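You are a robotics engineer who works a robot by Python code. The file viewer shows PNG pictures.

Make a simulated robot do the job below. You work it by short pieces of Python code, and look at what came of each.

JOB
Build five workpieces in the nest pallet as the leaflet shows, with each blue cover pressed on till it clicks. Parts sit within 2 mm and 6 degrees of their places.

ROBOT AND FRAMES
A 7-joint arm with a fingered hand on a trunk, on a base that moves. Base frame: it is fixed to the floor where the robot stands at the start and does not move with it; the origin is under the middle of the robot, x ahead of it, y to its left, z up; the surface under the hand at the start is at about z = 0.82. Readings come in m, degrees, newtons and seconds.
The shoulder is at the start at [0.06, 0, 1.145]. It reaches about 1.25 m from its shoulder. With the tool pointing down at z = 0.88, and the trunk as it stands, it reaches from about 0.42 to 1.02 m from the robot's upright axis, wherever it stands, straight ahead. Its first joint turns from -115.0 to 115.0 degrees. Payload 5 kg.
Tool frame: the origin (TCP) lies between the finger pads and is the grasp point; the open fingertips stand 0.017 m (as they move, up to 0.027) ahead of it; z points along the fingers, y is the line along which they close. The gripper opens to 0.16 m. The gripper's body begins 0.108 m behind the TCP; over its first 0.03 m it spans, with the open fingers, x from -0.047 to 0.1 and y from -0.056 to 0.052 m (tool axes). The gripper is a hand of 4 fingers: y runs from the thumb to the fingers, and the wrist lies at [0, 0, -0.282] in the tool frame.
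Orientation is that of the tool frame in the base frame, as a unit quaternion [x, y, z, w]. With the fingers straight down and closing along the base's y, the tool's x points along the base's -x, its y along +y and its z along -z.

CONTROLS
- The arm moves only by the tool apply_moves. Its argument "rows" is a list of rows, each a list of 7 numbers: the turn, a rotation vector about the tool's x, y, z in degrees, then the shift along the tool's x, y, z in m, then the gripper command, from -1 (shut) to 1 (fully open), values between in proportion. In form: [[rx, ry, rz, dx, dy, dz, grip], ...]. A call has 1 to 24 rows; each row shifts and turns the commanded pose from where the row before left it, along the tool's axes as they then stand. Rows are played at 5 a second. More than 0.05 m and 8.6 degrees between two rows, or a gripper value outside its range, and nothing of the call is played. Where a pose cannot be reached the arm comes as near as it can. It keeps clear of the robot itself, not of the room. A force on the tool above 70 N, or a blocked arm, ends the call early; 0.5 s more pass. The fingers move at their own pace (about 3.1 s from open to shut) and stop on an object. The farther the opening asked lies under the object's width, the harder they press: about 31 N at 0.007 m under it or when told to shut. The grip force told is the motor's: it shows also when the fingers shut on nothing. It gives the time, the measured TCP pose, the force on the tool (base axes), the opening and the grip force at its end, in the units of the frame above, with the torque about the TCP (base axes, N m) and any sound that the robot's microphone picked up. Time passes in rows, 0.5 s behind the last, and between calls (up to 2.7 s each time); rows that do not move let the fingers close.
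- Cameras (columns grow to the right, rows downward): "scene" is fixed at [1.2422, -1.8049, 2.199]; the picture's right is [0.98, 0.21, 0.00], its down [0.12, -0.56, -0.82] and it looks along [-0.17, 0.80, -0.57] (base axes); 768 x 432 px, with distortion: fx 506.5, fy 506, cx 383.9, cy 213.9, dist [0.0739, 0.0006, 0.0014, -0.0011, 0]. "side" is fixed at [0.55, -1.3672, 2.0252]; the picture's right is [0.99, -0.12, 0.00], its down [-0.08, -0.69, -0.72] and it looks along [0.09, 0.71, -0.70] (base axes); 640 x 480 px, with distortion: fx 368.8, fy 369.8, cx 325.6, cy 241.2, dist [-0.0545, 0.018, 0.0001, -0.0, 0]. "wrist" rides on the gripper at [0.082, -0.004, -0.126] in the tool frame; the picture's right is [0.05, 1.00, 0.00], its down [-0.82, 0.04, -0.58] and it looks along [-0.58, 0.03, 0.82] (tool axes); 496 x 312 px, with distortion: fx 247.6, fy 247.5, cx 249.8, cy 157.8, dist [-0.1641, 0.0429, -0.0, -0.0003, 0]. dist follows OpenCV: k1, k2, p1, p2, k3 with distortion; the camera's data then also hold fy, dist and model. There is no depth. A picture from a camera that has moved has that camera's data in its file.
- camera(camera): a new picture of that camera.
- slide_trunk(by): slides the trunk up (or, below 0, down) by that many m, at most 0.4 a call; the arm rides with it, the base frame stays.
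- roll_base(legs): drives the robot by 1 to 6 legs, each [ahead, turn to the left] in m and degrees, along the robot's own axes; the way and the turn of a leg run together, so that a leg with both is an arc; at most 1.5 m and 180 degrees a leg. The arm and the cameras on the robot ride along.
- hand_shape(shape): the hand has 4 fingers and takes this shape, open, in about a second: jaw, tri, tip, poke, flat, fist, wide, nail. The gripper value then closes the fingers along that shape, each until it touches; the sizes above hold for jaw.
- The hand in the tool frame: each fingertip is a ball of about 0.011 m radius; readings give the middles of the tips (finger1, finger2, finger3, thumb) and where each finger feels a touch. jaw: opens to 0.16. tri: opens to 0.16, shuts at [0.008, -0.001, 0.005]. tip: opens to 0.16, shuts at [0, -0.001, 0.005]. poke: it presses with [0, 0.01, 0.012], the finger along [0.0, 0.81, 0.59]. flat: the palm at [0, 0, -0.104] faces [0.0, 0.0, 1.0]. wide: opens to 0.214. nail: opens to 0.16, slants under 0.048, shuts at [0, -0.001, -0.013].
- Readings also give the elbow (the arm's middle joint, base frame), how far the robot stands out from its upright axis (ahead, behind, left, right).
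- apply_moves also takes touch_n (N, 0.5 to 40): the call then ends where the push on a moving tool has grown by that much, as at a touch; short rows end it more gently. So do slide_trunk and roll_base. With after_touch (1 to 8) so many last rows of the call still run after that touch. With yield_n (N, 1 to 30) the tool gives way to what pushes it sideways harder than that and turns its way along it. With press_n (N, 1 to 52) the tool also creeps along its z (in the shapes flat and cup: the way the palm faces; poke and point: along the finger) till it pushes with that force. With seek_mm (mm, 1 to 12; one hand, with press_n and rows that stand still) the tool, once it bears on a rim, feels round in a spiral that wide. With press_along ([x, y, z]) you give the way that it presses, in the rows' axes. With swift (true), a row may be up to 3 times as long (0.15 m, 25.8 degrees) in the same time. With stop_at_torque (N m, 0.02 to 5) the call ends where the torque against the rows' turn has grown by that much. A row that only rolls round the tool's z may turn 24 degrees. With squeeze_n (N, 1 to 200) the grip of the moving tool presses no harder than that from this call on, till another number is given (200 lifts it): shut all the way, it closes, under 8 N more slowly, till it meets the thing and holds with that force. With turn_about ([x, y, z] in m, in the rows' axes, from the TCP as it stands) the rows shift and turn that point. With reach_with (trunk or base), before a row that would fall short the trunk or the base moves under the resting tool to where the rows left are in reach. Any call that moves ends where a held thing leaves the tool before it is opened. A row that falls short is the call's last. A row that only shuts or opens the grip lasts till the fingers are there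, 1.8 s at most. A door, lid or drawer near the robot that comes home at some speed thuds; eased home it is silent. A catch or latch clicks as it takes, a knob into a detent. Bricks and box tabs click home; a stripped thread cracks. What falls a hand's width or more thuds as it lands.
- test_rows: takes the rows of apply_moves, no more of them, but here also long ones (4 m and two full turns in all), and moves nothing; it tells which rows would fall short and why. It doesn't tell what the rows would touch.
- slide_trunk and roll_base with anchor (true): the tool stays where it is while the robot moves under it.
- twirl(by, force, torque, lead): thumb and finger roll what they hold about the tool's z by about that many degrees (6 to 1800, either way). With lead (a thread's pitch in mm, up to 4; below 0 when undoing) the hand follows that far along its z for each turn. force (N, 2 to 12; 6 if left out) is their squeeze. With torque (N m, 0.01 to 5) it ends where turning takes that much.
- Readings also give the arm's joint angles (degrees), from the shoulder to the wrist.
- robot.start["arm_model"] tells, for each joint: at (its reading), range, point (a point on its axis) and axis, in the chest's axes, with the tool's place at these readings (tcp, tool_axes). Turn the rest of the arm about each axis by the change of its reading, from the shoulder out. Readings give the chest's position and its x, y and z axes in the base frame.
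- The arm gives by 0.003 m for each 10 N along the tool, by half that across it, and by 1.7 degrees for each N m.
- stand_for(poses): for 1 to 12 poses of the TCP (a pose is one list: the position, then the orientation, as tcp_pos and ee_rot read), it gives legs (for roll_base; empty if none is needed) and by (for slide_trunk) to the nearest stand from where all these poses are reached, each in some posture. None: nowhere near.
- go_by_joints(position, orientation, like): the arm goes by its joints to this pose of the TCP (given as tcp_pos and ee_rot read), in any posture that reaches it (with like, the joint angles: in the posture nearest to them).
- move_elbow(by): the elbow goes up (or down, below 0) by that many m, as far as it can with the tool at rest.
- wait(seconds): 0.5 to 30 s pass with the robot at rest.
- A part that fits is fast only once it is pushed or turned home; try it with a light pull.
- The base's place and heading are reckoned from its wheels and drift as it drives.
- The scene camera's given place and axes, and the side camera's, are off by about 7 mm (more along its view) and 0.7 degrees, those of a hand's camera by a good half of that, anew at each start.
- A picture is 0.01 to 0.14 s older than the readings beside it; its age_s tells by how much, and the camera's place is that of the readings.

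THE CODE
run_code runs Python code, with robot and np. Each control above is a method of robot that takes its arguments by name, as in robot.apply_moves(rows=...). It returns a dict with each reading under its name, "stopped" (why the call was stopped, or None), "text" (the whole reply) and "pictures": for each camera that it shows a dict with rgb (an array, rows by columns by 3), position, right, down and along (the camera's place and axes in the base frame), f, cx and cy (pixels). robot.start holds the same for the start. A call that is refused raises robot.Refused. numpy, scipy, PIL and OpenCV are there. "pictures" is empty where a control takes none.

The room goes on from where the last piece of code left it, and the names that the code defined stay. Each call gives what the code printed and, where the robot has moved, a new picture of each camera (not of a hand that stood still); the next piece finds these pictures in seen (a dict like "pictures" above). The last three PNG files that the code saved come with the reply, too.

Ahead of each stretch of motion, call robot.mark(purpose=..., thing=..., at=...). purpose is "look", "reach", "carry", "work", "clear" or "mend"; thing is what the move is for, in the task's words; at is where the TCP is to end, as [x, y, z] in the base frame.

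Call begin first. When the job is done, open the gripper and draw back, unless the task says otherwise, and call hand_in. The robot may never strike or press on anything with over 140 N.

Request:
begin()

```text
The code runs in /workdir/runs/start0.
time: 0.0
tcp_pos: [0.4752, -0.3783, 1.1486]
ee_rot: [0.0, 1.0, 0.0, 0.0]
wrist_force: [-0.6, -0.6, 0.0]
wrist_torque: [0.03, 0.02, -0.02]
opening: 0.1597
grip_force: 0.1
shape: jaw
fingertips: [[0.0303, 0.0901, 0.0073], [-0.0001, 0.09, 0.0074], [-0.0298, 0.0892, 0.0067], [0.0002, -0.0921, 0.0038]]
joint angles: [62.6, 12.5, 23.2, 108.8, -5.6, 59.8, -127.1]
elbow: [0.1437, -0.1202, 1.6261]
trunk travel left (down, up): [-0.5, 0.49]
robot x, y, heading: [-0.0033, -0.0016, -0.1]
stands out: [0.541, 0.31, 0.35, 0.487]
chest position: [-0.0, -0.0002, 1.1446]
chest axes: [[1.0, 0.0, 0.0], [0.0, 1.0, 0.0001], [0.0, -0.0001, 1.0]]
at 0 s; pictures: scene, wrist, side
```

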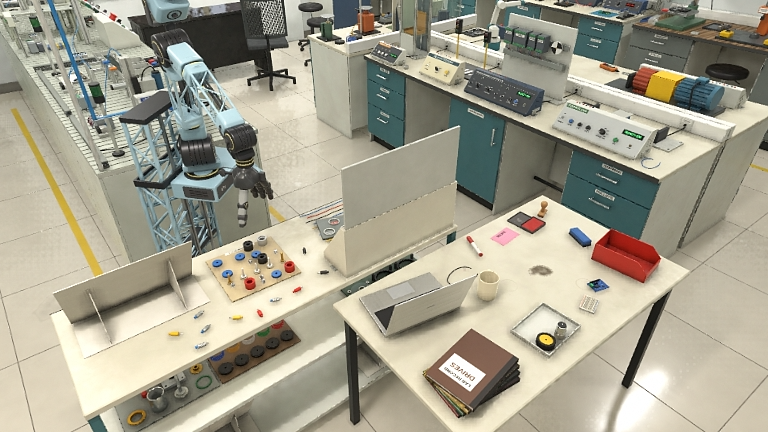

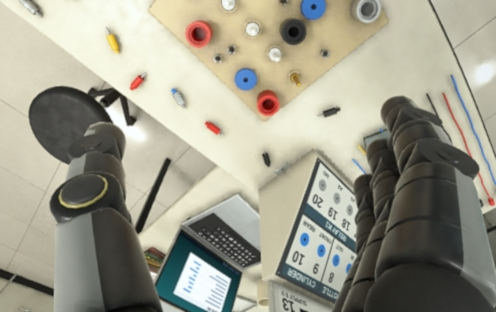

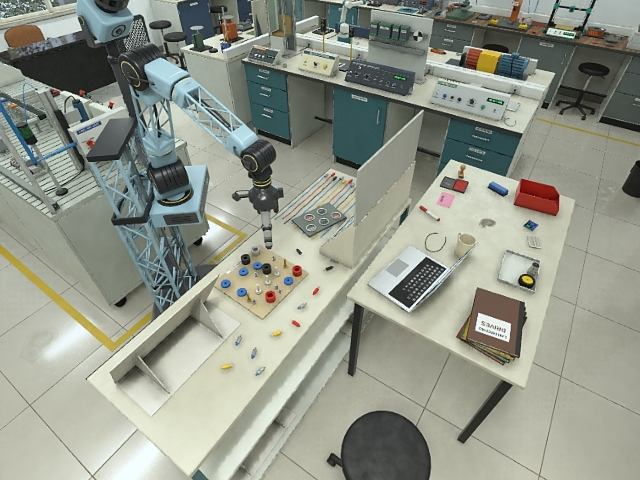

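```python
from PIL import Image
import cv2, os
S=robot.start
print(S.keys())
for k,p in S['pictures'].items():
    print(k,{a:(b if a!='rgb' else b.shape) for a,b in p.items()})
print(S['arm_model'])
def crop(rgb,box,s,name):
    im=Image.fromarray(rgb).crop(box); im=im.resize((int(im.width*s),int(im.height*s)),Image.LANCZOS); im.save(name)
crop(S['pictures']['scene']['rgb'],(40,170,400,400),4,'a.png')
crop(S['pictures']['side']['rgb'],(80,140,420,420),4,'b.png')
crop(S['pictures']['wrist']['rgb'],(0,0,496,312),3,'c.png')
```

```text
dict_keys(['stopped', 'text', 'time', 'tcp_pos', 'ee_rot', 'wrist_force', 'wrist_torque', 'opening', 'grip_force', 'shape', 'fingertips', 'joint angles', 'elbow', 'trunk travel left (down, up)', 'robot x, y, heading', 'stands out', 'chest position', 'chest axes', 'pictures', 'arm_model'])
scene {'position': array([ 1.2422, -1.8049,  2.199 ]), 'right': array([0.9787, 0.2052, 0.    ]), 'down': array([ 0.1168, -0.5573, -0.822 ]), 'along': array([-0.1687,  0.8045, -0.5694]), 'f': 506.5, 'cx': 383.9, 'cy': 213.9, 'fy': 506.0, 'dist': array([ 0.0739,  0.0006,  0.0014, -0.0011,  0.    ]), 'model': 'radial', 'age_s': 0.089, 'rgb': (432, 768, 3)}
wrist {'position': array([ 0.3941, -0.3828,  1.2723]), 'right': array([-4.990e-02,  9.988e-01,  8.000e-04]), 'down': array([0.8149, 0.0402, 0.5783]), 'along': array([ 0.5775,  0.0295, -0.8159]), 'f': 247.6, 'cx': 249.8, 'cy': 157.8, 'fy': 247.5, 'dist': array([-0.1641,  0.0429, -0.    , -0.0003,  0.    ]), 'model': 'radial', 'age_s': 0.042, 'rgb': (312, 496, 3)}
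side {'position': array([ 0.55  , -1.3672,  2.0252]), 'right': array([ 0.9927, -0.1206,  0.    ]), 'down': array([-0.084 , -0.6916, -0.7173]), 'along': array([ 0.0865,  0.7121, -0.6967]), 'f': 368.8, 'cx': 325.6, 'cy': 241.2, 'fy': 369.8, 'dist': array([-0.0545,  0.018 ,  0.0001, -0.    ,  0.    ]), 'model': 'radial', 'age_s': 0.058, 'rgb': (480, 640, 3)}
{'at': [62.61, 12.48, 23.2, 108.83, -5.59, 59.79, -127.09], 'range': [[-112.0, 112.0], [-18.0, 155.0], [-147.0, 147.0], [2.0, 147.0], [-164.0, 164.0], [-115.0, 115.0], [-172.0, 172.0]], 'point': [[0.06, 0.0001, -0.0999], [0.06, 0.0001, 0.0001], [0.0748, -0.0286, 0.1463], [0.1425, -0.1223, 0.4789], [0.2589, -0.2155, 0.4419], [0.475, -0.3786, 0.2842], [0.4751, -0.3786, 0.2142]], 'axis': [[0.0, -0.0001, -1.0], [0.8879, 0.46, 0.0], [0.0994, -0.1918, 0.9764], [0.6391, 0.7644, 0.0851], [0.6898, -0.5207, -0.5031], [0.6029, 0.7978, 0.0009], [0.0006, 0.0007, -1.0]], 'slides': [False, False, False, False, False, False, False], 'tcp': [0.4752, -0.3784, 0.0025], 'tool_axes': [[-1.0, -0.0003, -0.0006], [-0.0003, 1.0, 0.0007], [0.0006, 0.0007, -1.0]]}
at 0 s; pictures: a.png, b.png, c.png
```

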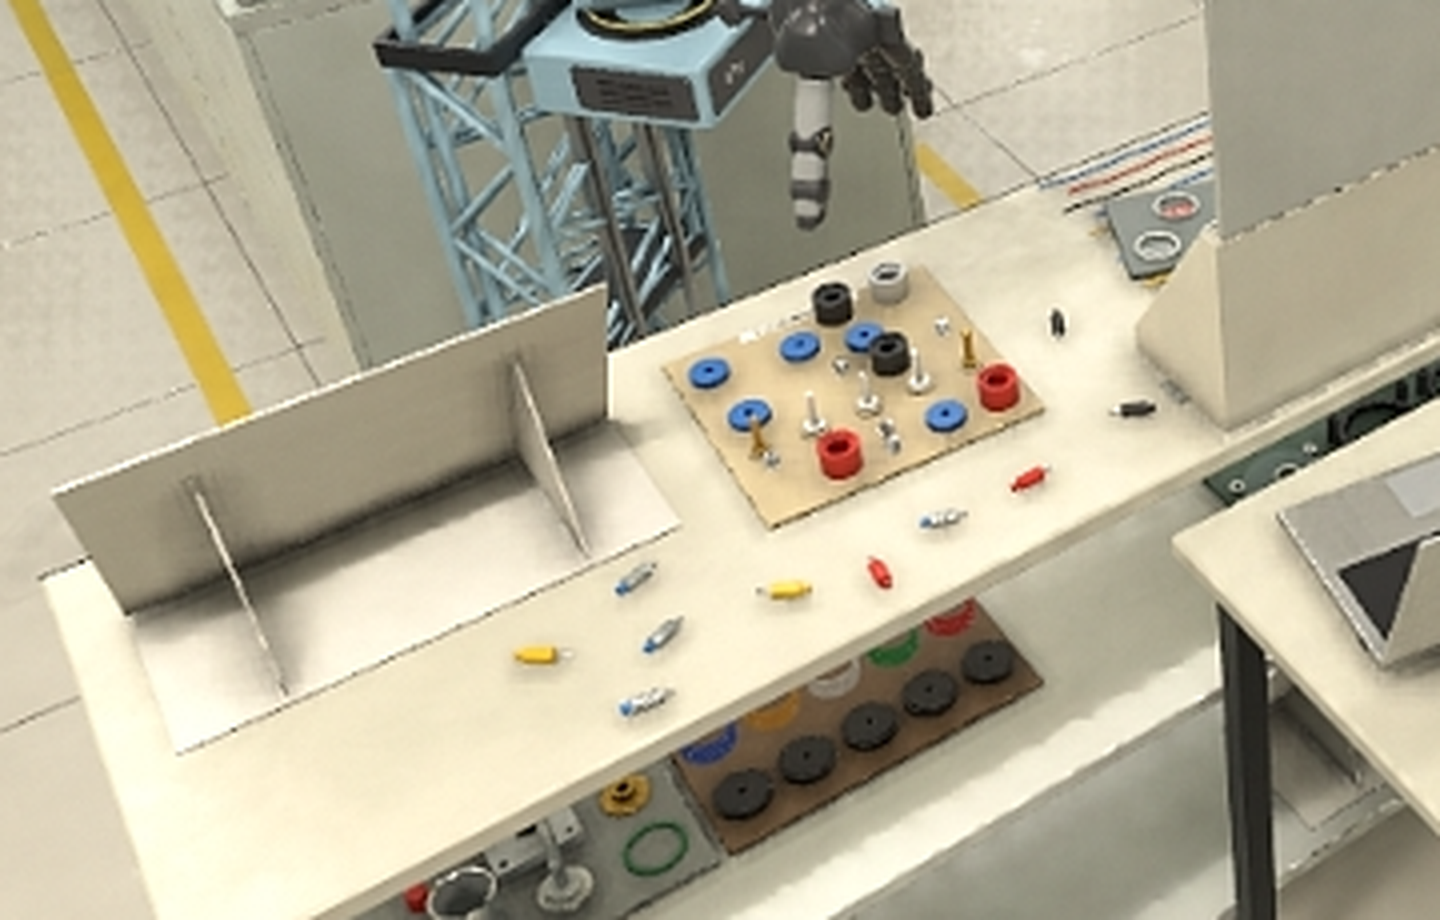

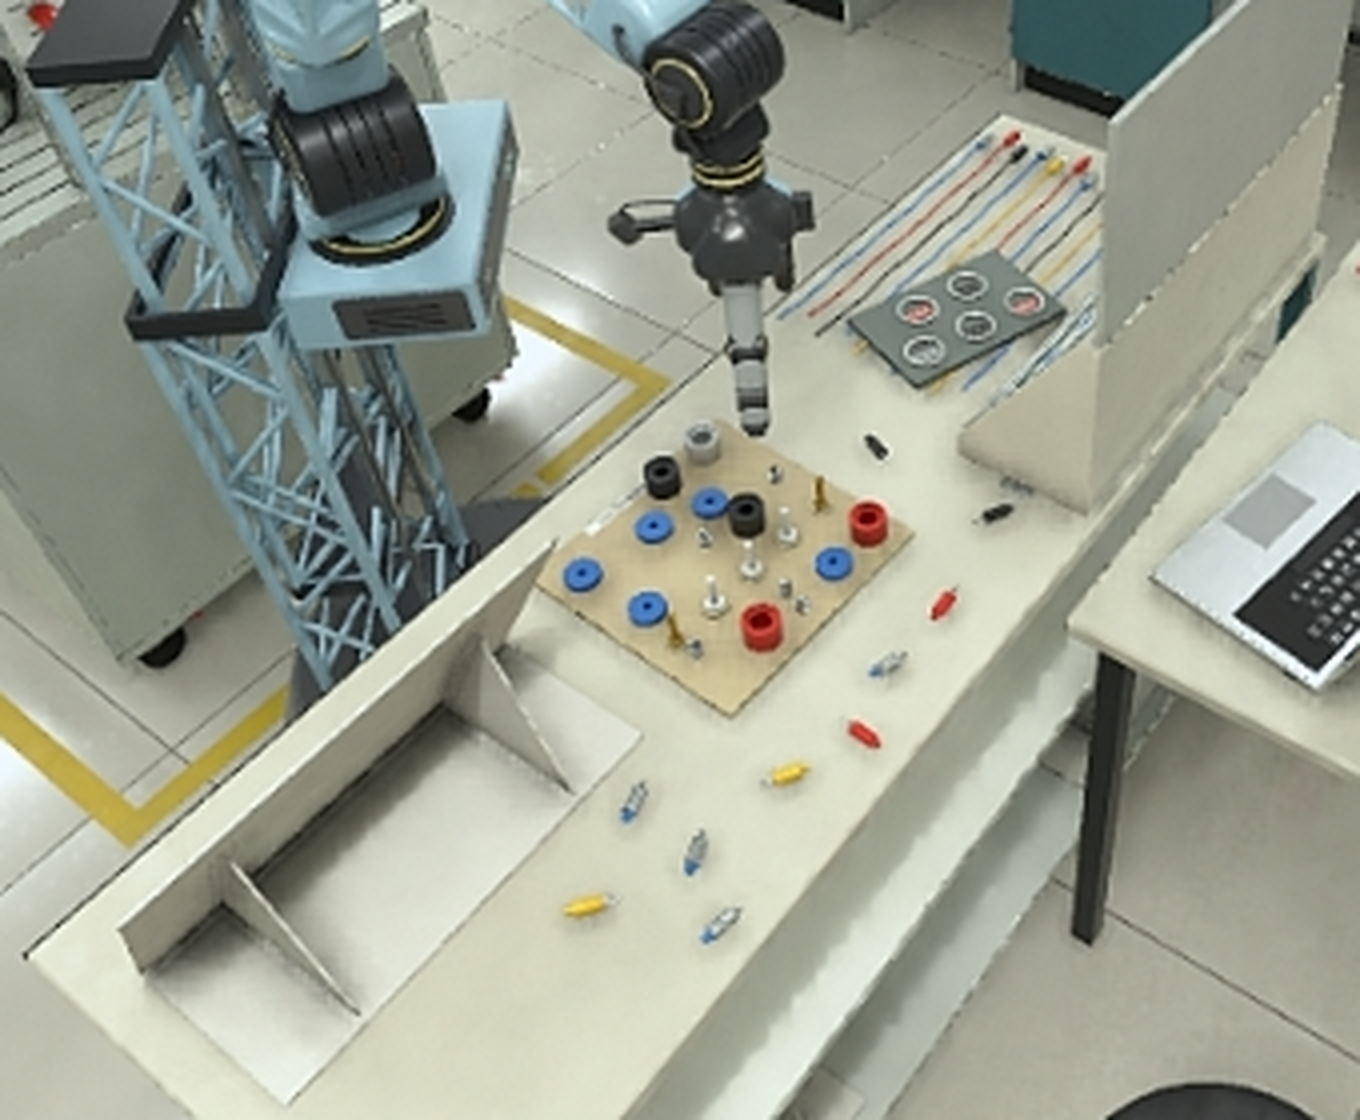

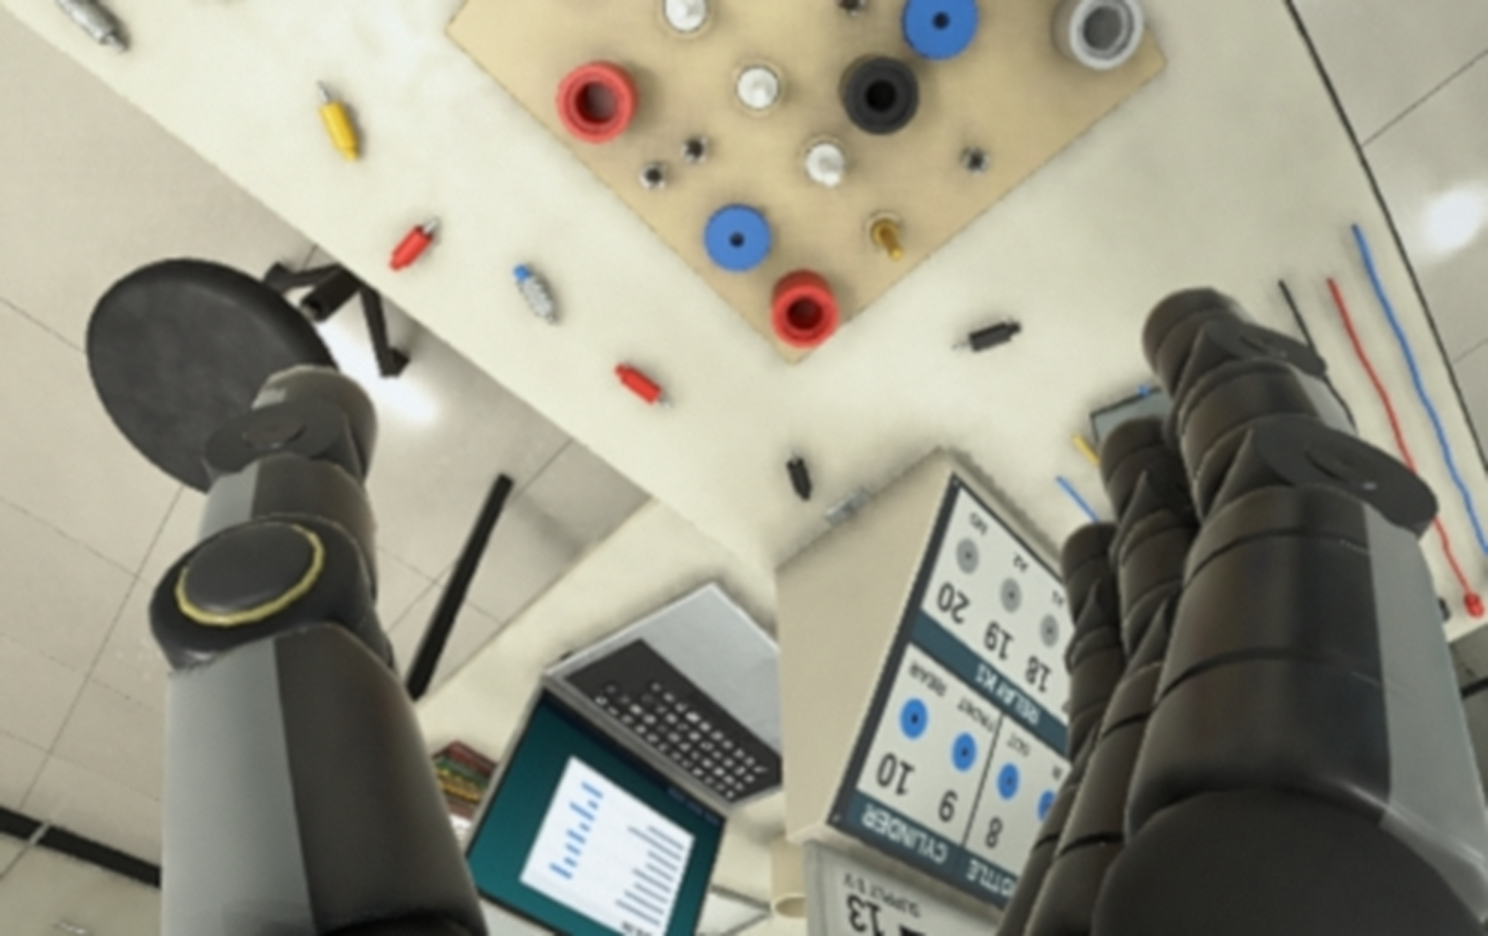

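```python
from scipy.spatial.transform import Rotation as Rot
np.set_printoptions(precision=4,suppress=True,linewidth=160)
def KD(p): return np.array([[p['f'],0,p['cx']],[0,p['fy'],p['cy']],[0,0,1.]]),np.array(p['dist'],float)
def Rc(p): return np.array([p['right'],p['down'],p['along']]).T
def ray(p,uv):
    K,D=KD(p); u=cv2.undistortPointsIter(np.array(uv,float).reshape(-1,1,2),K,D,None,None,(3,100,1e-10)).reshape(-1,2)
    d=np.c_[u,np.ones(len(u))]@Rc(p).T
    return d/np.linalg.norm(d,axis=1,keepdims=True)
def onz(p,uv,z):
    d=ray(p,uv); o=np.array(p['position']); t=(z-o[2])/d[:,2]; r=o+d*t[:,None]
    return r[0] if np.ndim(uv)==1 else r
def proj(p,X):
    K,D=KD(p); Xc=(np.atleast_2d(X)-np.array(p['position']))@Rc(p)
    r=cv2.projectPoints(Xc.astype(float),np.zeros(3),np.zeros(3),K,D)[0].reshape(-1,2)
    return r[0] if np.ndim(X)==1 else r
def tri(obs):
    A=np.zeros((3,3));b=np.zeros(3)
    for p,uv in obs:
        d=ray(p,uv)[0];M=np.eye(3)-np.outer(d,d);A+=M;b+=M@np.array(p['position'])
    X=np.linalg.solve(A,b)
    return X,[np.round(proj(p,X)-np.array(uv),1) for p,uv in obs]
P0=S['pictures']; sc,sd,w0=P0['scene'],P0['side'],P0['wrist']
A=lambda x,y:(40+x/4-.5,170+y/4-.5)
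B=lambda x,y:(80+x/4-.5,140+y/4-.5)
C=lambda x,y:(x/3-.5,y/3-.5)
for n,o in dict(
 boardc1=[(sc,A(773,527)),(sd,B(732,715)),(w0,C(446,33))],
 boardc2=[(sc,A(1045,408)),(sd,B(914,535)),(w0,C(793,364))],
 boardc3=[(sc,A(920,265)),(sd,B(722,420)),(w0,C(1167,65))],
 boardc4=[(sc,A(660,367)),(sd,B(535,577))],
 standTopL=[(sc,A(55,492)),(sd,B(121,932))],
 standTopR=[(sc,A(605,285)),(sd,B(557,540))],
 standBotL=[(sc,A(130,612)),(sd,B(142,972))],
 standBack1=[(sc,A(178,752)),(sd,B(288,1102))],
 standBack2=[(sc,A(680,524)),(sd,B(640,735))],
 benchc=[(sc,A(40,578)),(sd,B(25,958))],
 pal1=[(sc,A(1135,278)),(sd,B(920,386))],
 pal2=[(sc,A(1103,200)),(sd,B(848,320)),(w0,C(1090,413))],
 panelTop=[(sc,(341,168)),(sd,B(1110,122))],
 panelTop2=[(sc,(460,126)),(sd,(421,111))],
 panelfoot=[(sc,A(1138,335)),(sd,B(960,440)),(w0,C(942,450))],
 ).items():
    print(n,*tri(o))
print(onz(sd,[B(848,320),B(920,386),B(1066,312),B(997,250),B(1003,115)],0.83))
# top view mosaics
def ortho(p,x0,x1,y0,y1,z,res=0.001):
    xs=np.arange(x1,x0,-res); ys=np.arange(y1,y0,-res)
    X,Y=np.meshgrid(xs,ys,indexing='ij')
    uv=proj(p,np.c_[X.ravel(),Y.ravel(),np.full(X.size,z)]).reshape(*X.shape,2).astype(np.float32)
    return cv2.remap(p['rgb'],uv[...,0],uv[...,1],cv2.INTER_CUBIC)
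Image.fromarray(ortho(sd,-0.2,1.2,-1.2,0.5,0.82,0.0014)).save('a.png')
crop(sd['rgb'],(270,160,370,250),12,'b.png')
crop(sc['rgb'],(190,220,320,320),10,'c.png')
```

```text
boardc1 [ 0.4093 -0.5493  0.8374] [array([ 3.1, -1.8]), array([0.5, 1.5]), array([-3.3, -6.6])]
boardc2 [ 0.6004 -0.3495  0.8472] [array([ 1.4, -1.8]), array([0.3, 0.6]), array([-2.1, -3.3])]
boardc3 [ 0.4019 -0.1756  0.8699] [array([ 2., -2.]), array([0.3, 0.5]), array([-3.5, -6.3])]
boardc4 [ 0.2128 -0.3924  0.874 ] [array([ 1.4, -2.3]), array([-0.7,  2.5])]
standTopL [ 0.0306 -0.8635  1.1066] [array([ 2.7, -1.8]), array([-1.9,  2.9])]
standTopR [ 0.2968 -0.5547  1.1112] [array([ 1.1, -1.8]), array([-0.6,  2.1])]
standBotL [-0.0907 -0.7563  0.8421] [array([ 2.7, -2. ]), array([-1.8,  2.8])]
standBack1 [ 0.0519 -0.8791  0.8383] [array([ 3.7, -2.7]), array([-2.3,  3.8])]
standBack2 [ 0.3195 -0.5675  0.8423] [array([ 1.4, -1.9]), array([-0.7,  2.2])]
benchc [-0.1956 -0.7332  0.8411] [array([ 3., -2.]), array([-2.1,  2.9])]
pal1 [ 0.624 -0.135  0.853] [array([ 0.5, -1.4]), array([-0.2,  1.4])]
pal2 [ 0.5751 -0.1736  0.9698] [array([-7.4, -0. ]), array([6.5, 5.3]), array([18.7,  8.1])]
panelTop [ 0.7821 -0.3327  1.3314] [array([ 0.1, -0.6]), array([-0. ,  0.6])]
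panelTop2 [1.1547 0.1239 1.3149] [array([-0. ,  0.1]), array([ 0. , -0.1])]
panelfoot [ 0.6595 -0.2391  0.8621] [array([ 0.3, -1.5]), array([-0.1,  1.9]), array([0.9, 0.8])]
[[ 0.5492  0.0276  0.83  ]
 [ 0.6272 -0.1015  0.83  ]
 [ 0.8197  0.0099  0.83  ]
 [ 0.7501  0.1435  0.83  ]
 [ 0.7991  0.4578  0.83  ]]
at 0 s; pictures: a.png, b.png, c.png
```

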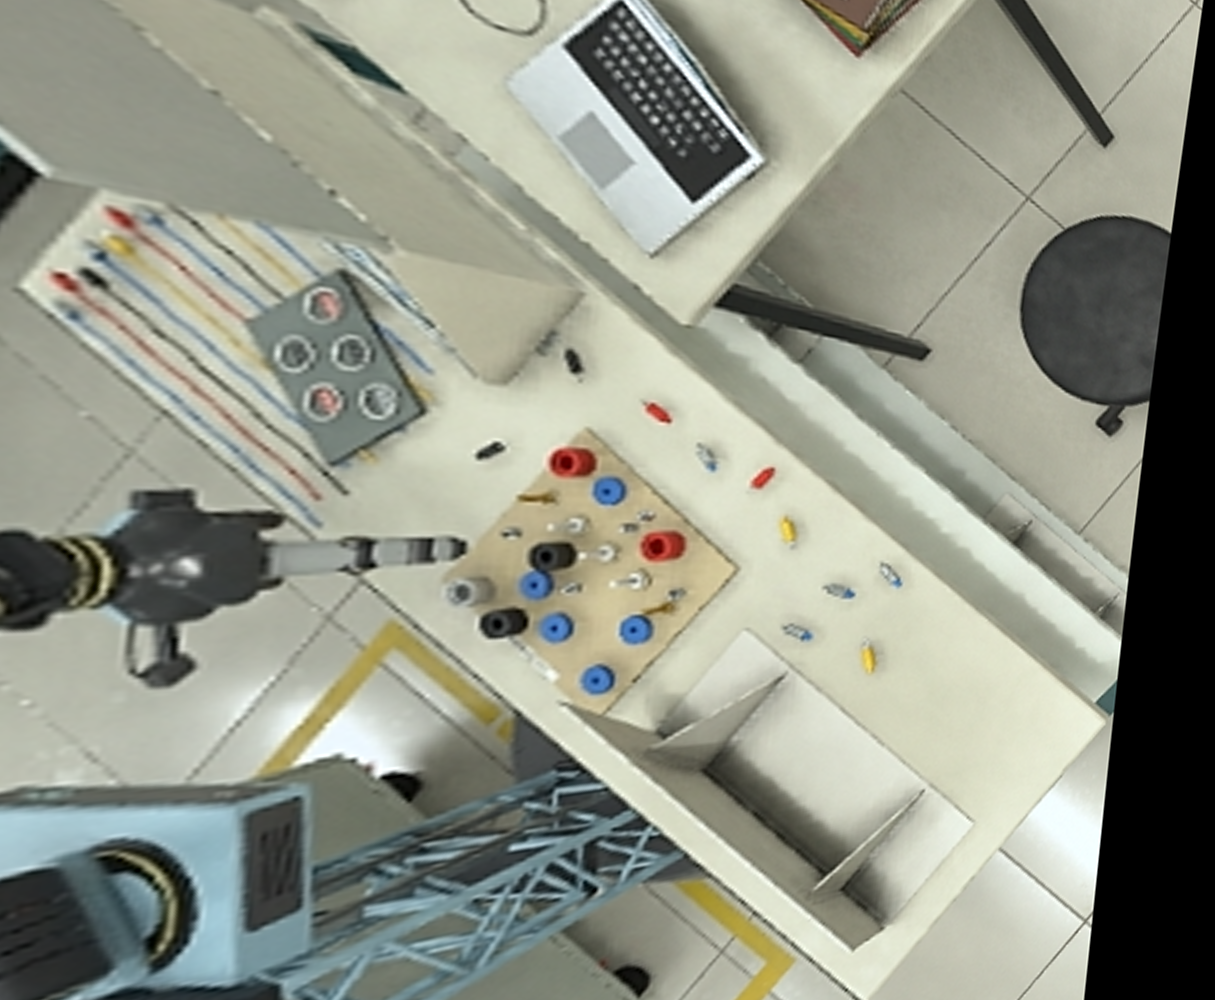

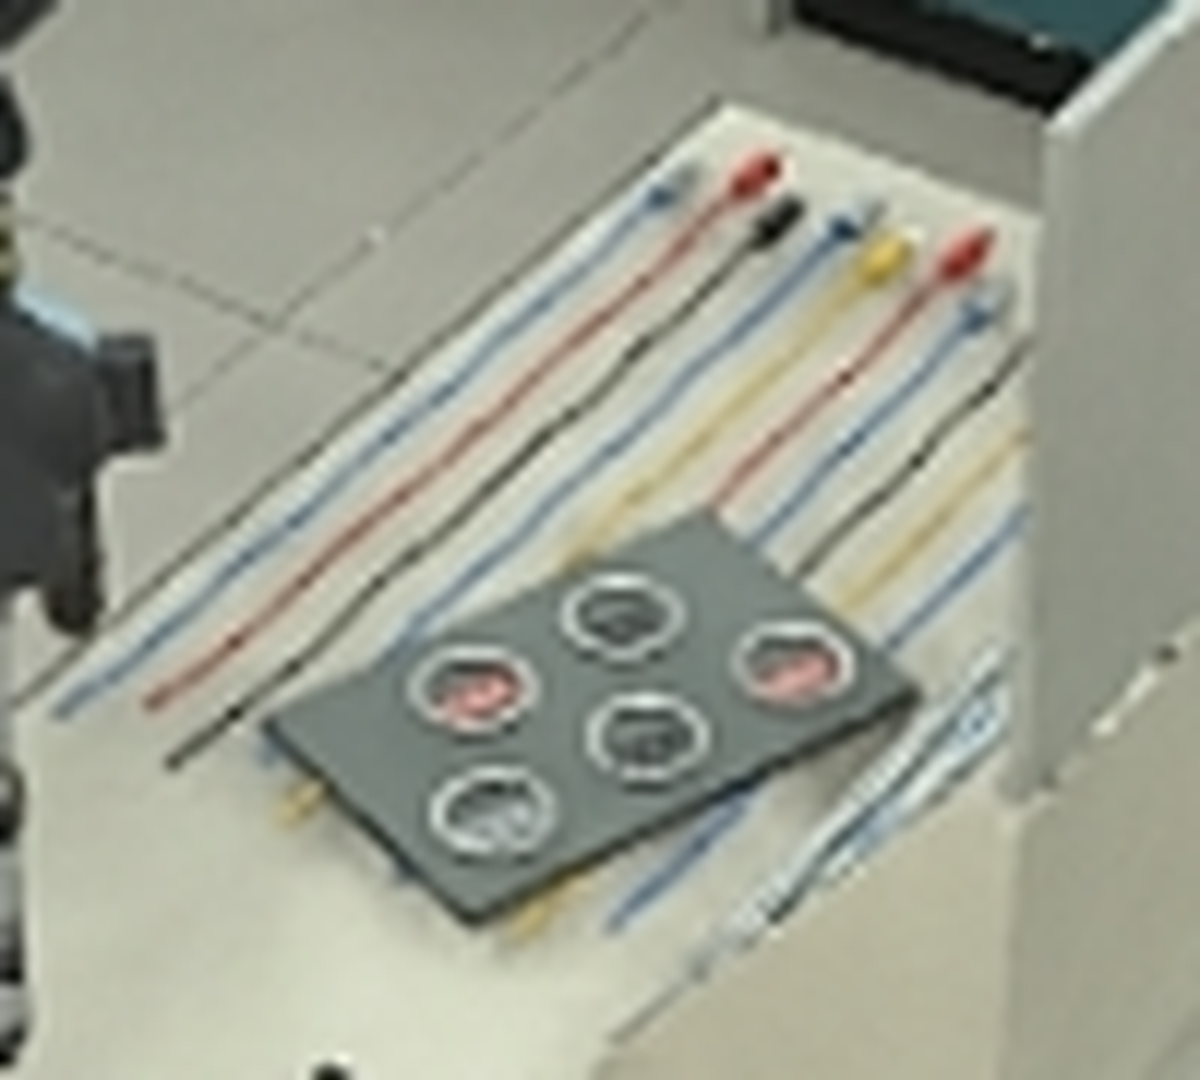

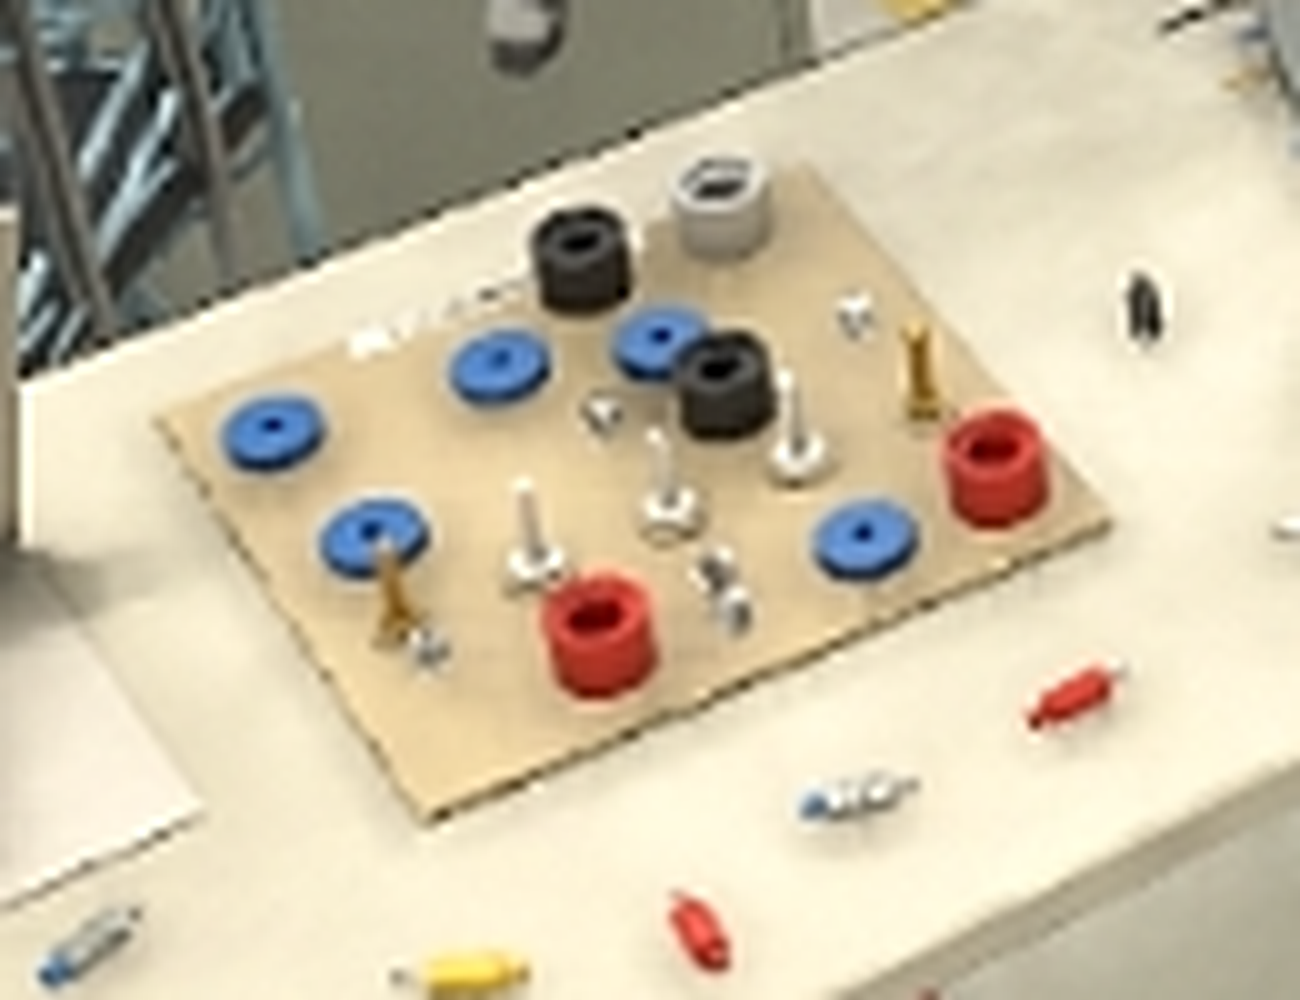

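```python
from scipy.spatial.transform import Slerp
import pickle
last=S
LOG=[]   # (tag, reading)
def pose(r=None):
    r=r or last
    return np.array(r['tcp_pos'],float),Rot.from_quat(r['ee_rot'])
def Rdown(yaw,tilt=0,roll=0):
    # yaw: azimuth (deg) toward which the tool's -x (camera's view) points; tilt>0 leans the fingers that way
    return Rot.from_euler('z',yaw,degrees=True)*Rot.from_euler('y',-tilt,degrees=True)*Rot.from_euler('x',roll,degrees=True)*Rot.from_quat([0,1,0,0])
def rows_through(p0,R0,poses):
    rows=[];p,R=p0,R0
    for (q,Q,g) in poses:
        rv=(R.inv()*Q).as_rotvec(degrees=True); d=R.inv().apply(np.array(q)-p)
        rows.append([*map(float,rv),*map(float,d),float(np.clip(g,-1,1))]); p,R=np.array(q),Q
    return rows
def line(p0,R0,p1,R1,g,step=0.04,ang=7.5,n=None):
    a=np.degrees((R0.inv()*R1).magnitude())
    n=n or max(1,int(np.ceil(max(np.linalg.norm(np.array(p1)-p0)/step,a/ang))))
    sl=Slerp([0,1],Rot.concatenate([R0,R1]))
    return [(p0+(np.array(p1)-p0)*i/n,sl(i/n),g) for i in range(1,n+1)]
p0,R0=pose()
camT=R0.inv().apply(w0['position']-p0); camR=R0.inv().as_matrix()@Rc(w0)
print(camT,camR)
ctr=np.array([0.104,-0.650,0.955])
for cam,yaw,tilt in [((0.0,-0.43,1.17),-58,22),((-0.04,-0.46,1.15),-50,25),((-0.07,-0.47,1.15),-42,25)]:
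    R=Rdown(yaw,tilt); p=np.array(cam)-R.apply(camT)
    Rm=R.as_matrix()@camR
    pv=dict(w0); pv.update(position=np.array(cam),right=Rm[:,0],down=Rm[:,1],along=Rm[:,2])
    print('tcp',p,'wrist',p+R.apply([0,0,-.282]))
    print(proj(pv,np.array([[0.03,-0.8635,1.09],[0.297,-0.555,1.09],[-0.09,-0.756,0.825],[0.177,-0.448,0.825],ctr])))
    rows=rows_through(p0,R0,line(p0,R0,p,R,1))
    t=robot.test_rows(rows=rows); print(t['text'])
print(t.keys())
```

```text
[ 0.0811 -0.0045 -0.1237] [[ 0.0499 -0.8149 -0.5775]
 [ 0.9988  0.0402  0.0295]
 [-0.0008 -0.5783  0.8159]]
tcp [ 0.0682 -0.5307  1.0857] wrist [ 0.0122 -0.4411  1.3472]
[[108.9588 241.5394]
 [398.0657 227.511 ]
 [ 96.5663  50.7623]
 [359.9107 -17.9895]
 [222.189  117.8047]]
every row is in reach
fingertips at the last pose, as now bent (base frame): [[0.131, -0.462, 1.067], [0.146, -0.485, 1.078], [0.161, -0.509, 1.089], [-0.009, -0.581, 1.08]]
tcp [ 0.0443 -0.5535  1.0722] wrist [-0.0323 -0.4622  1.3277]
[[ 97.8475 236.7498]
 [397.2823 236.6121]
 [ 92.5943  24.7429]
 [386.064   -6.9766]
 [234.612  115.4117]]
every row is in reach
fingertips at the last pose, as now bent (base frame): [[0.098, -0.477, 1.052], [0.115, -0.498, 1.064], [0.133, -0.519, 1.077], [-0.025, -0.614, 1.067]]
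tcp [ 0.0265 -0.5508  1.0722] wrist [-0.0621 -0.4711  1.3277]
[[ 79.4922 232.9098]
 [371.7098 243.288 ]
 [ 88.7987  13.1943]
 [378.887   20.694 ]
 [230.3242 121.0791]]
would fall short: row 13 (row 13: joint 1, 7 at its end (1 is at the shoulder); short by 0.027 m and 3.0 degrees; another posture of the arm reaches the last pose; with reach_with the robot looks for a place from which the rows are in reach)
fingertips at the last pose, as now bent (base frame): [[0.069, -0.468, 1.051], [0.089, -0.486, 1.064], [0.109, -0.504, 1.077], [-0.034, -0.621, 1.066]]
dict_keys(['stopped', 'text', 'would fall short', 'fingertips at the last pose, as now bent (base frame)', 'pictures'])
at 0 s; pictures: scene, wrist, side
```

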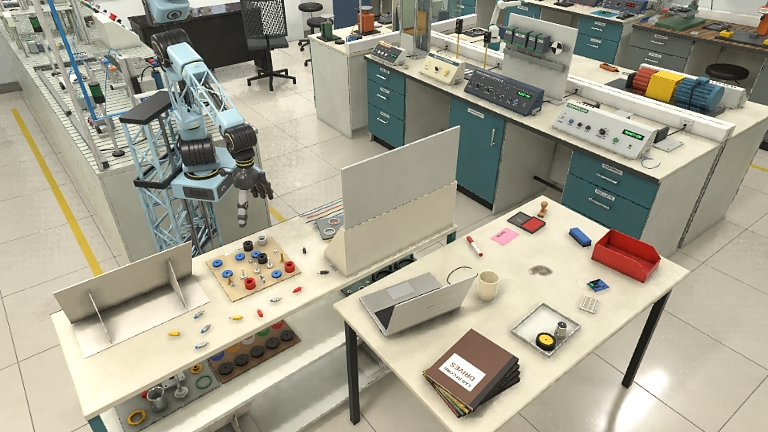

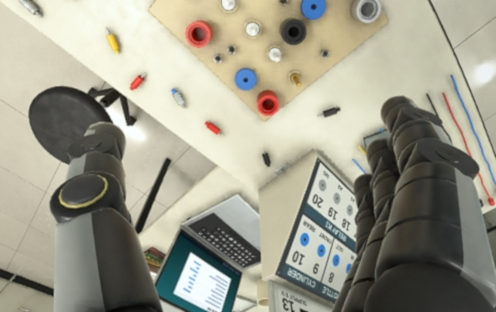

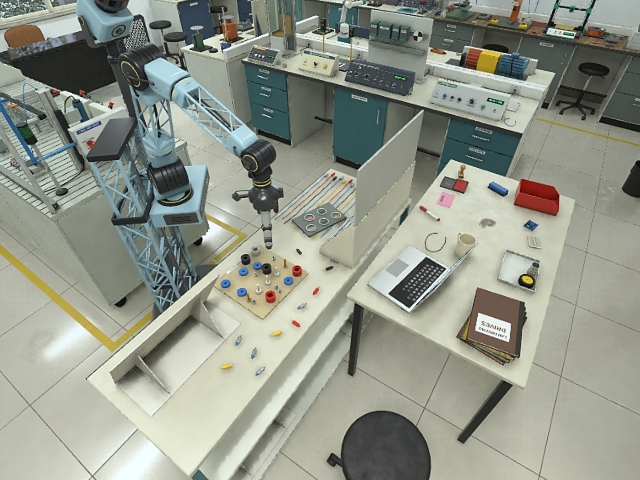

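```python
def bez(pts,t):
    pts=[np.array(p,float) for p in pts]
    while len(pts)>1: pts=[a*(1-t)+b*t for a,b in zip(pts[:-1],pts[1:])]
    return pts[0]
def curve(pts,R0,R1,g0,g1,step=0.04,ang=7.5,n=None):
    ts=np.linspace(0,1,400); P=np.array([bez(pts,t) for t in ts]); s=np.r_[0,np.cumsum(np.linalg.norm(np.diff(P,axis=0),axis=1))]
    a=np.degrees((R0.inv()*R1).magnitude())
    n=n or max(1,int(np.ceil(max(s[-1]/step,a/ang))))
    sl=Slerp([0,1],Rot.concatenate([R0,R1])); out=[]
    for i in range(1,n+1):
        f=i/n; out.append((np.array([np.interp(f*s[-1],s,P[:,k]) for k in range(3)]),sl(f),g0+(g1-g0)*f))
    return out
def rec(r,tag,show=True):
    global last
    last=r; LOG.append((tag,r))
    if show: print(tag,'|',r['text'])
    return r
p0,R0=pose()
R=Rdown(-52,25); p=np.array([-0.04,-0.45,1.155])-R.apply(camT)
path=curve([p0,(0.30,-0.36,1.22),(0.08,-0.45,1.20),p],R0,R,1,1)
for q,Q,g in path: print(q,Q.apply([0,-0.106,0.017])+q)
rows=rows_through(p0,R0,path)
t=robot.test_rows(rows=rows); print(t['text'])
if not t['would fall short']:
    robot.mark(purpose='look',thing='leaflet',at=list(map(float,p)))
    r=rec(robot.apply_moves(rows=rows),'leaflet')
    print(p,R.as_quat())
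    im=Image.fromarray(r['pictures']['wrist']['rgb']).rotate(180); im.resize((1488,936),Image.LANCZOS).save('a.png')
```

```text
[ 0.4401 -0.3761  1.1615] [ 0.4338 -0.4821  1.1459]
[ 0.4041 -0.3765  1.172 ] [ 0.3915 -0.4821  1.1577]
[ 0.3676 -0.3794  1.1802] [ 0.3487 -0.4842  1.1668]
[ 0.3309 -0.3846  1.1859] [ 0.3057 -0.4882  1.1734]
[ 0.2943 -0.3921  1.1891] [ 0.2629 -0.4941  1.1772]
[ 0.2581 -0.4017  1.1897] [ 0.2206 -0.5017  1.1782]
[ 0.2226 -0.4134  1.1876] [ 0.1791 -0.511   1.1764]
[ 0.1881 -0.4272  1.1826] [ 0.1388 -0.5219  1.1714]
[ 0.155  -0.443   1.1744] [ 0.1002 -0.5345  1.163 ]
[ 0.1242 -0.4607  1.1628] [ 0.0639 -0.5487  1.151 ]
[ 0.0962 -0.4803  1.1473] [ 0.0308 -0.5645  1.1349]
[ 0.0722 -0.5015  1.1278] [ 0.0019 -0.5815  1.1146]
[ 0.0535 -0.5237  1.1043] [-0.0214 -0.5994  1.0901]
[ 0.041  -0.5463  1.0772] [-0.0381 -0.6173  1.0618]
every row is in reach
fingertips at the last pose, as now bent (base frame): [[0.097, -0.472, 1.057], [0.114, -0.494, 1.069], [0.13, -0.515, 1.082], [-0.03, -0.605, 1.072]]
Traceback (most recent call last):
  File "code4", line 25, in <module>
    if not t['would fall short']:
           ~^^^^^^^^^^^^^^^^^^^^
KeyError: 'would fall short'
at 0 s; pictures: scene, wrist, side
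```

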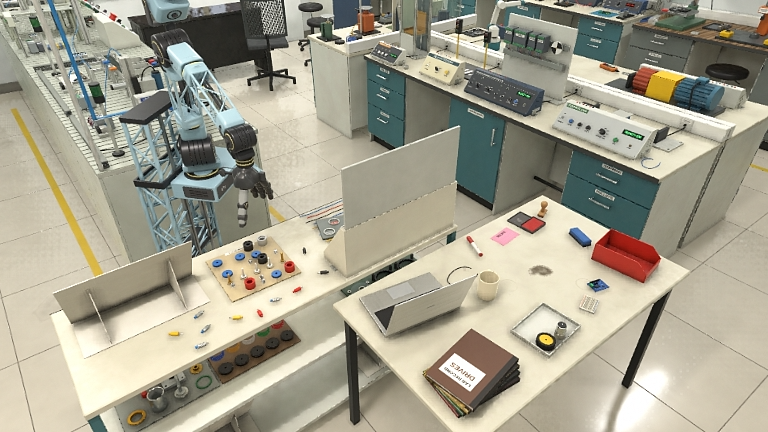

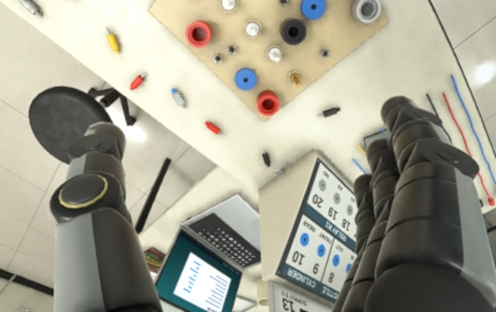

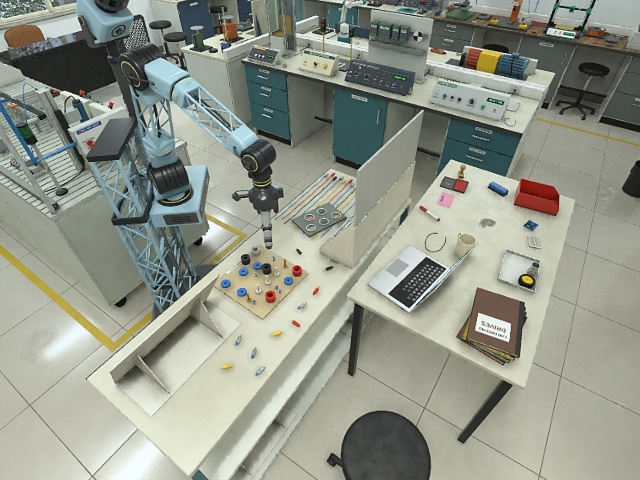

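```python
robot.mark(purpose='look',thing='leaflet',at=list(map(float,p)))
r=rec(robot.apply_moves(rows=rows),'leaflet')
print(p,R.as_quat())
im=Image.fromarray(r['pictures']['wrist']['rgb']).rotate(180); im.resize((1488,936),Image.LANCZOS).save('a.png')
```

```text
leaflet | time: 4.0
tcp_pos: [0.0423, -0.5468, 1.0782]
ee_rot: [0.426, 0.878, -0.096, 0.194]
wrist_force: [0.0, -0.6, 0.8]
wrist_torque: [0.02, 0.02, 0.03]
opening: 0.1597
grip_force: 0.0
shape: jaw
fingertips: [[0.0294, 0.0897, 0.0058], [-0.0003, 0.0901, 0.0066], [-0.0299, 0.0899, 0.0057], [0.0002, -0.0921, 0.0038]]
joint angles: [89.5, 7.8, -12.7, 128.1, 39.1, 33.7, -171.0]
elbow: [0.048, -0.1096, 1.6302]
joints allow a turn about the tool's z of: [360.0, 0.0]
trunk travel left (down, up): [-0.5, 0.49]
robot x, y, heading: [-0.0033, -0.0016, -0.1]
stands out: [0.31, 0.31, 0.35, 0.627]
chest position: [-0.0, -0.0001, 1.1442]
chest axes: [[1.0, 0.0, 0.0], [0.0, 1.0, 0.0], [0.0, 0.0, 1.0]]
[ 0.041  -0.5463  1.0772] [ 0.428   0.8775 -0.0949  0.1945]
Traceback (most recent call last):
  File "code5", line 5, in <module>
    im=Image.fromarray(r['pictures']['wrist']['rgb']).rotate(180); im.resize((1488,936),Image.LANCZOS).save('a.png')
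                       ~~~~~~~~~~~~~^^^^^^^^^
KeyError: 'wrist'
at 4 s; pictures: scene, wrist, side
```

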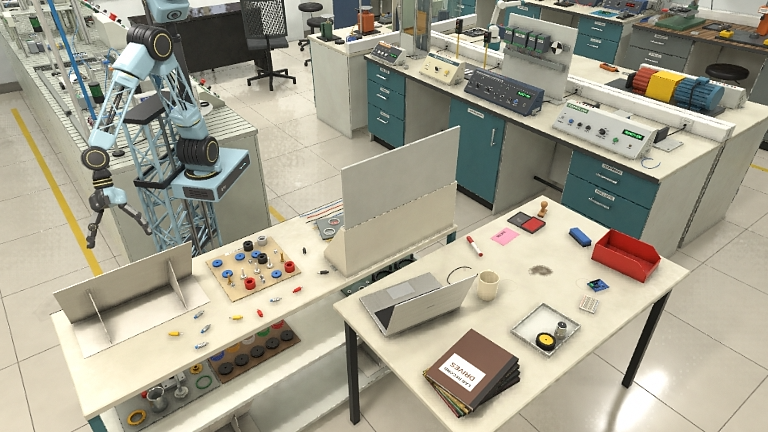

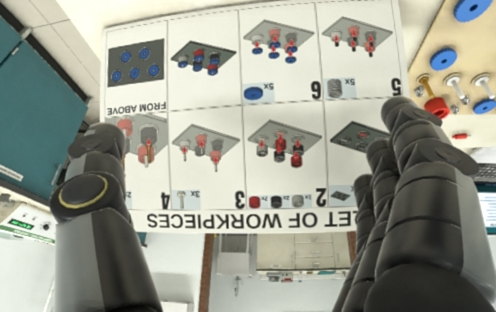

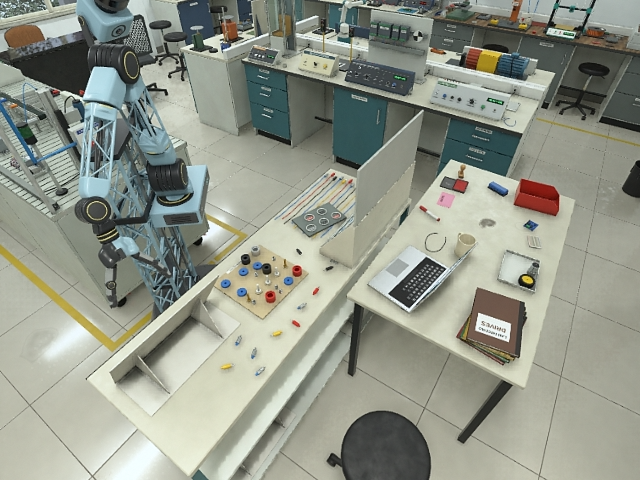

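```python
def snap(cam='wrist',n=1):
    ps=[robot.camera(camera=cam)['pictures'][cam] for i in range(n)]
    p=dict(ps[0]); p['rgbf']=np.mean([q['rgb'].astype(np.float32) for q in ps],0); p['rgb']=np.clip(p['rgbf']+.5,0,255).astype(np.uint8)
    return p
wl=snap('wrist',4)
print({k:v for k,v in wl.items() if not k.startswith('rgb')})
pp,RR=pose(); print(RR.inv().apply(wl['position']-pp), RR.inv().as_matrix()@Rc(wl))
im=Image.fromarray(wl['rgb']).crop((90,0,420,245)).rotate(180); im.resize((330*5,245*5),Image.LANCZOS).save('a.png')
im=Image.fromarray(wl['rgb']).crop((100,100,250,220)).rotate(180); im.resize((1500,1200),Image.BICUBIC).save('b.png')
im=Image.fromarray(wl['rgb']).crop((240,100,390,220)).rotate(180); im.resize((1500,1200),Image.BICUBIC).save('c.png')
```

```text
{'position': array([-0.0389, -0.4497,  1.1589]), 'right': array([ 0.7561,  0.654 , -0.0241]), 'down': array([ 0.3408, -0.3619,  0.8677]), 'along': array([ 0.5588, -0.6642, -0.4966]), 'f': 247.6, 'cx': 249.8, 'cy': 157.8, 'fy': 247.5, 'dist': array([-0.1641,  0.0429, -0.    , -0.0003,  0.    ]), 'model': 'radial', 'age_s': 0.023}
[ 0.0805 -0.004  -0.1266] [[ 0.0509 -0.8156 -0.5763]
 [ 0.9987  0.0412  0.0301]
 [-0.0008 -0.5771  0.8167]]
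at 4 s; pictures: a.png, b.png, c.png
```

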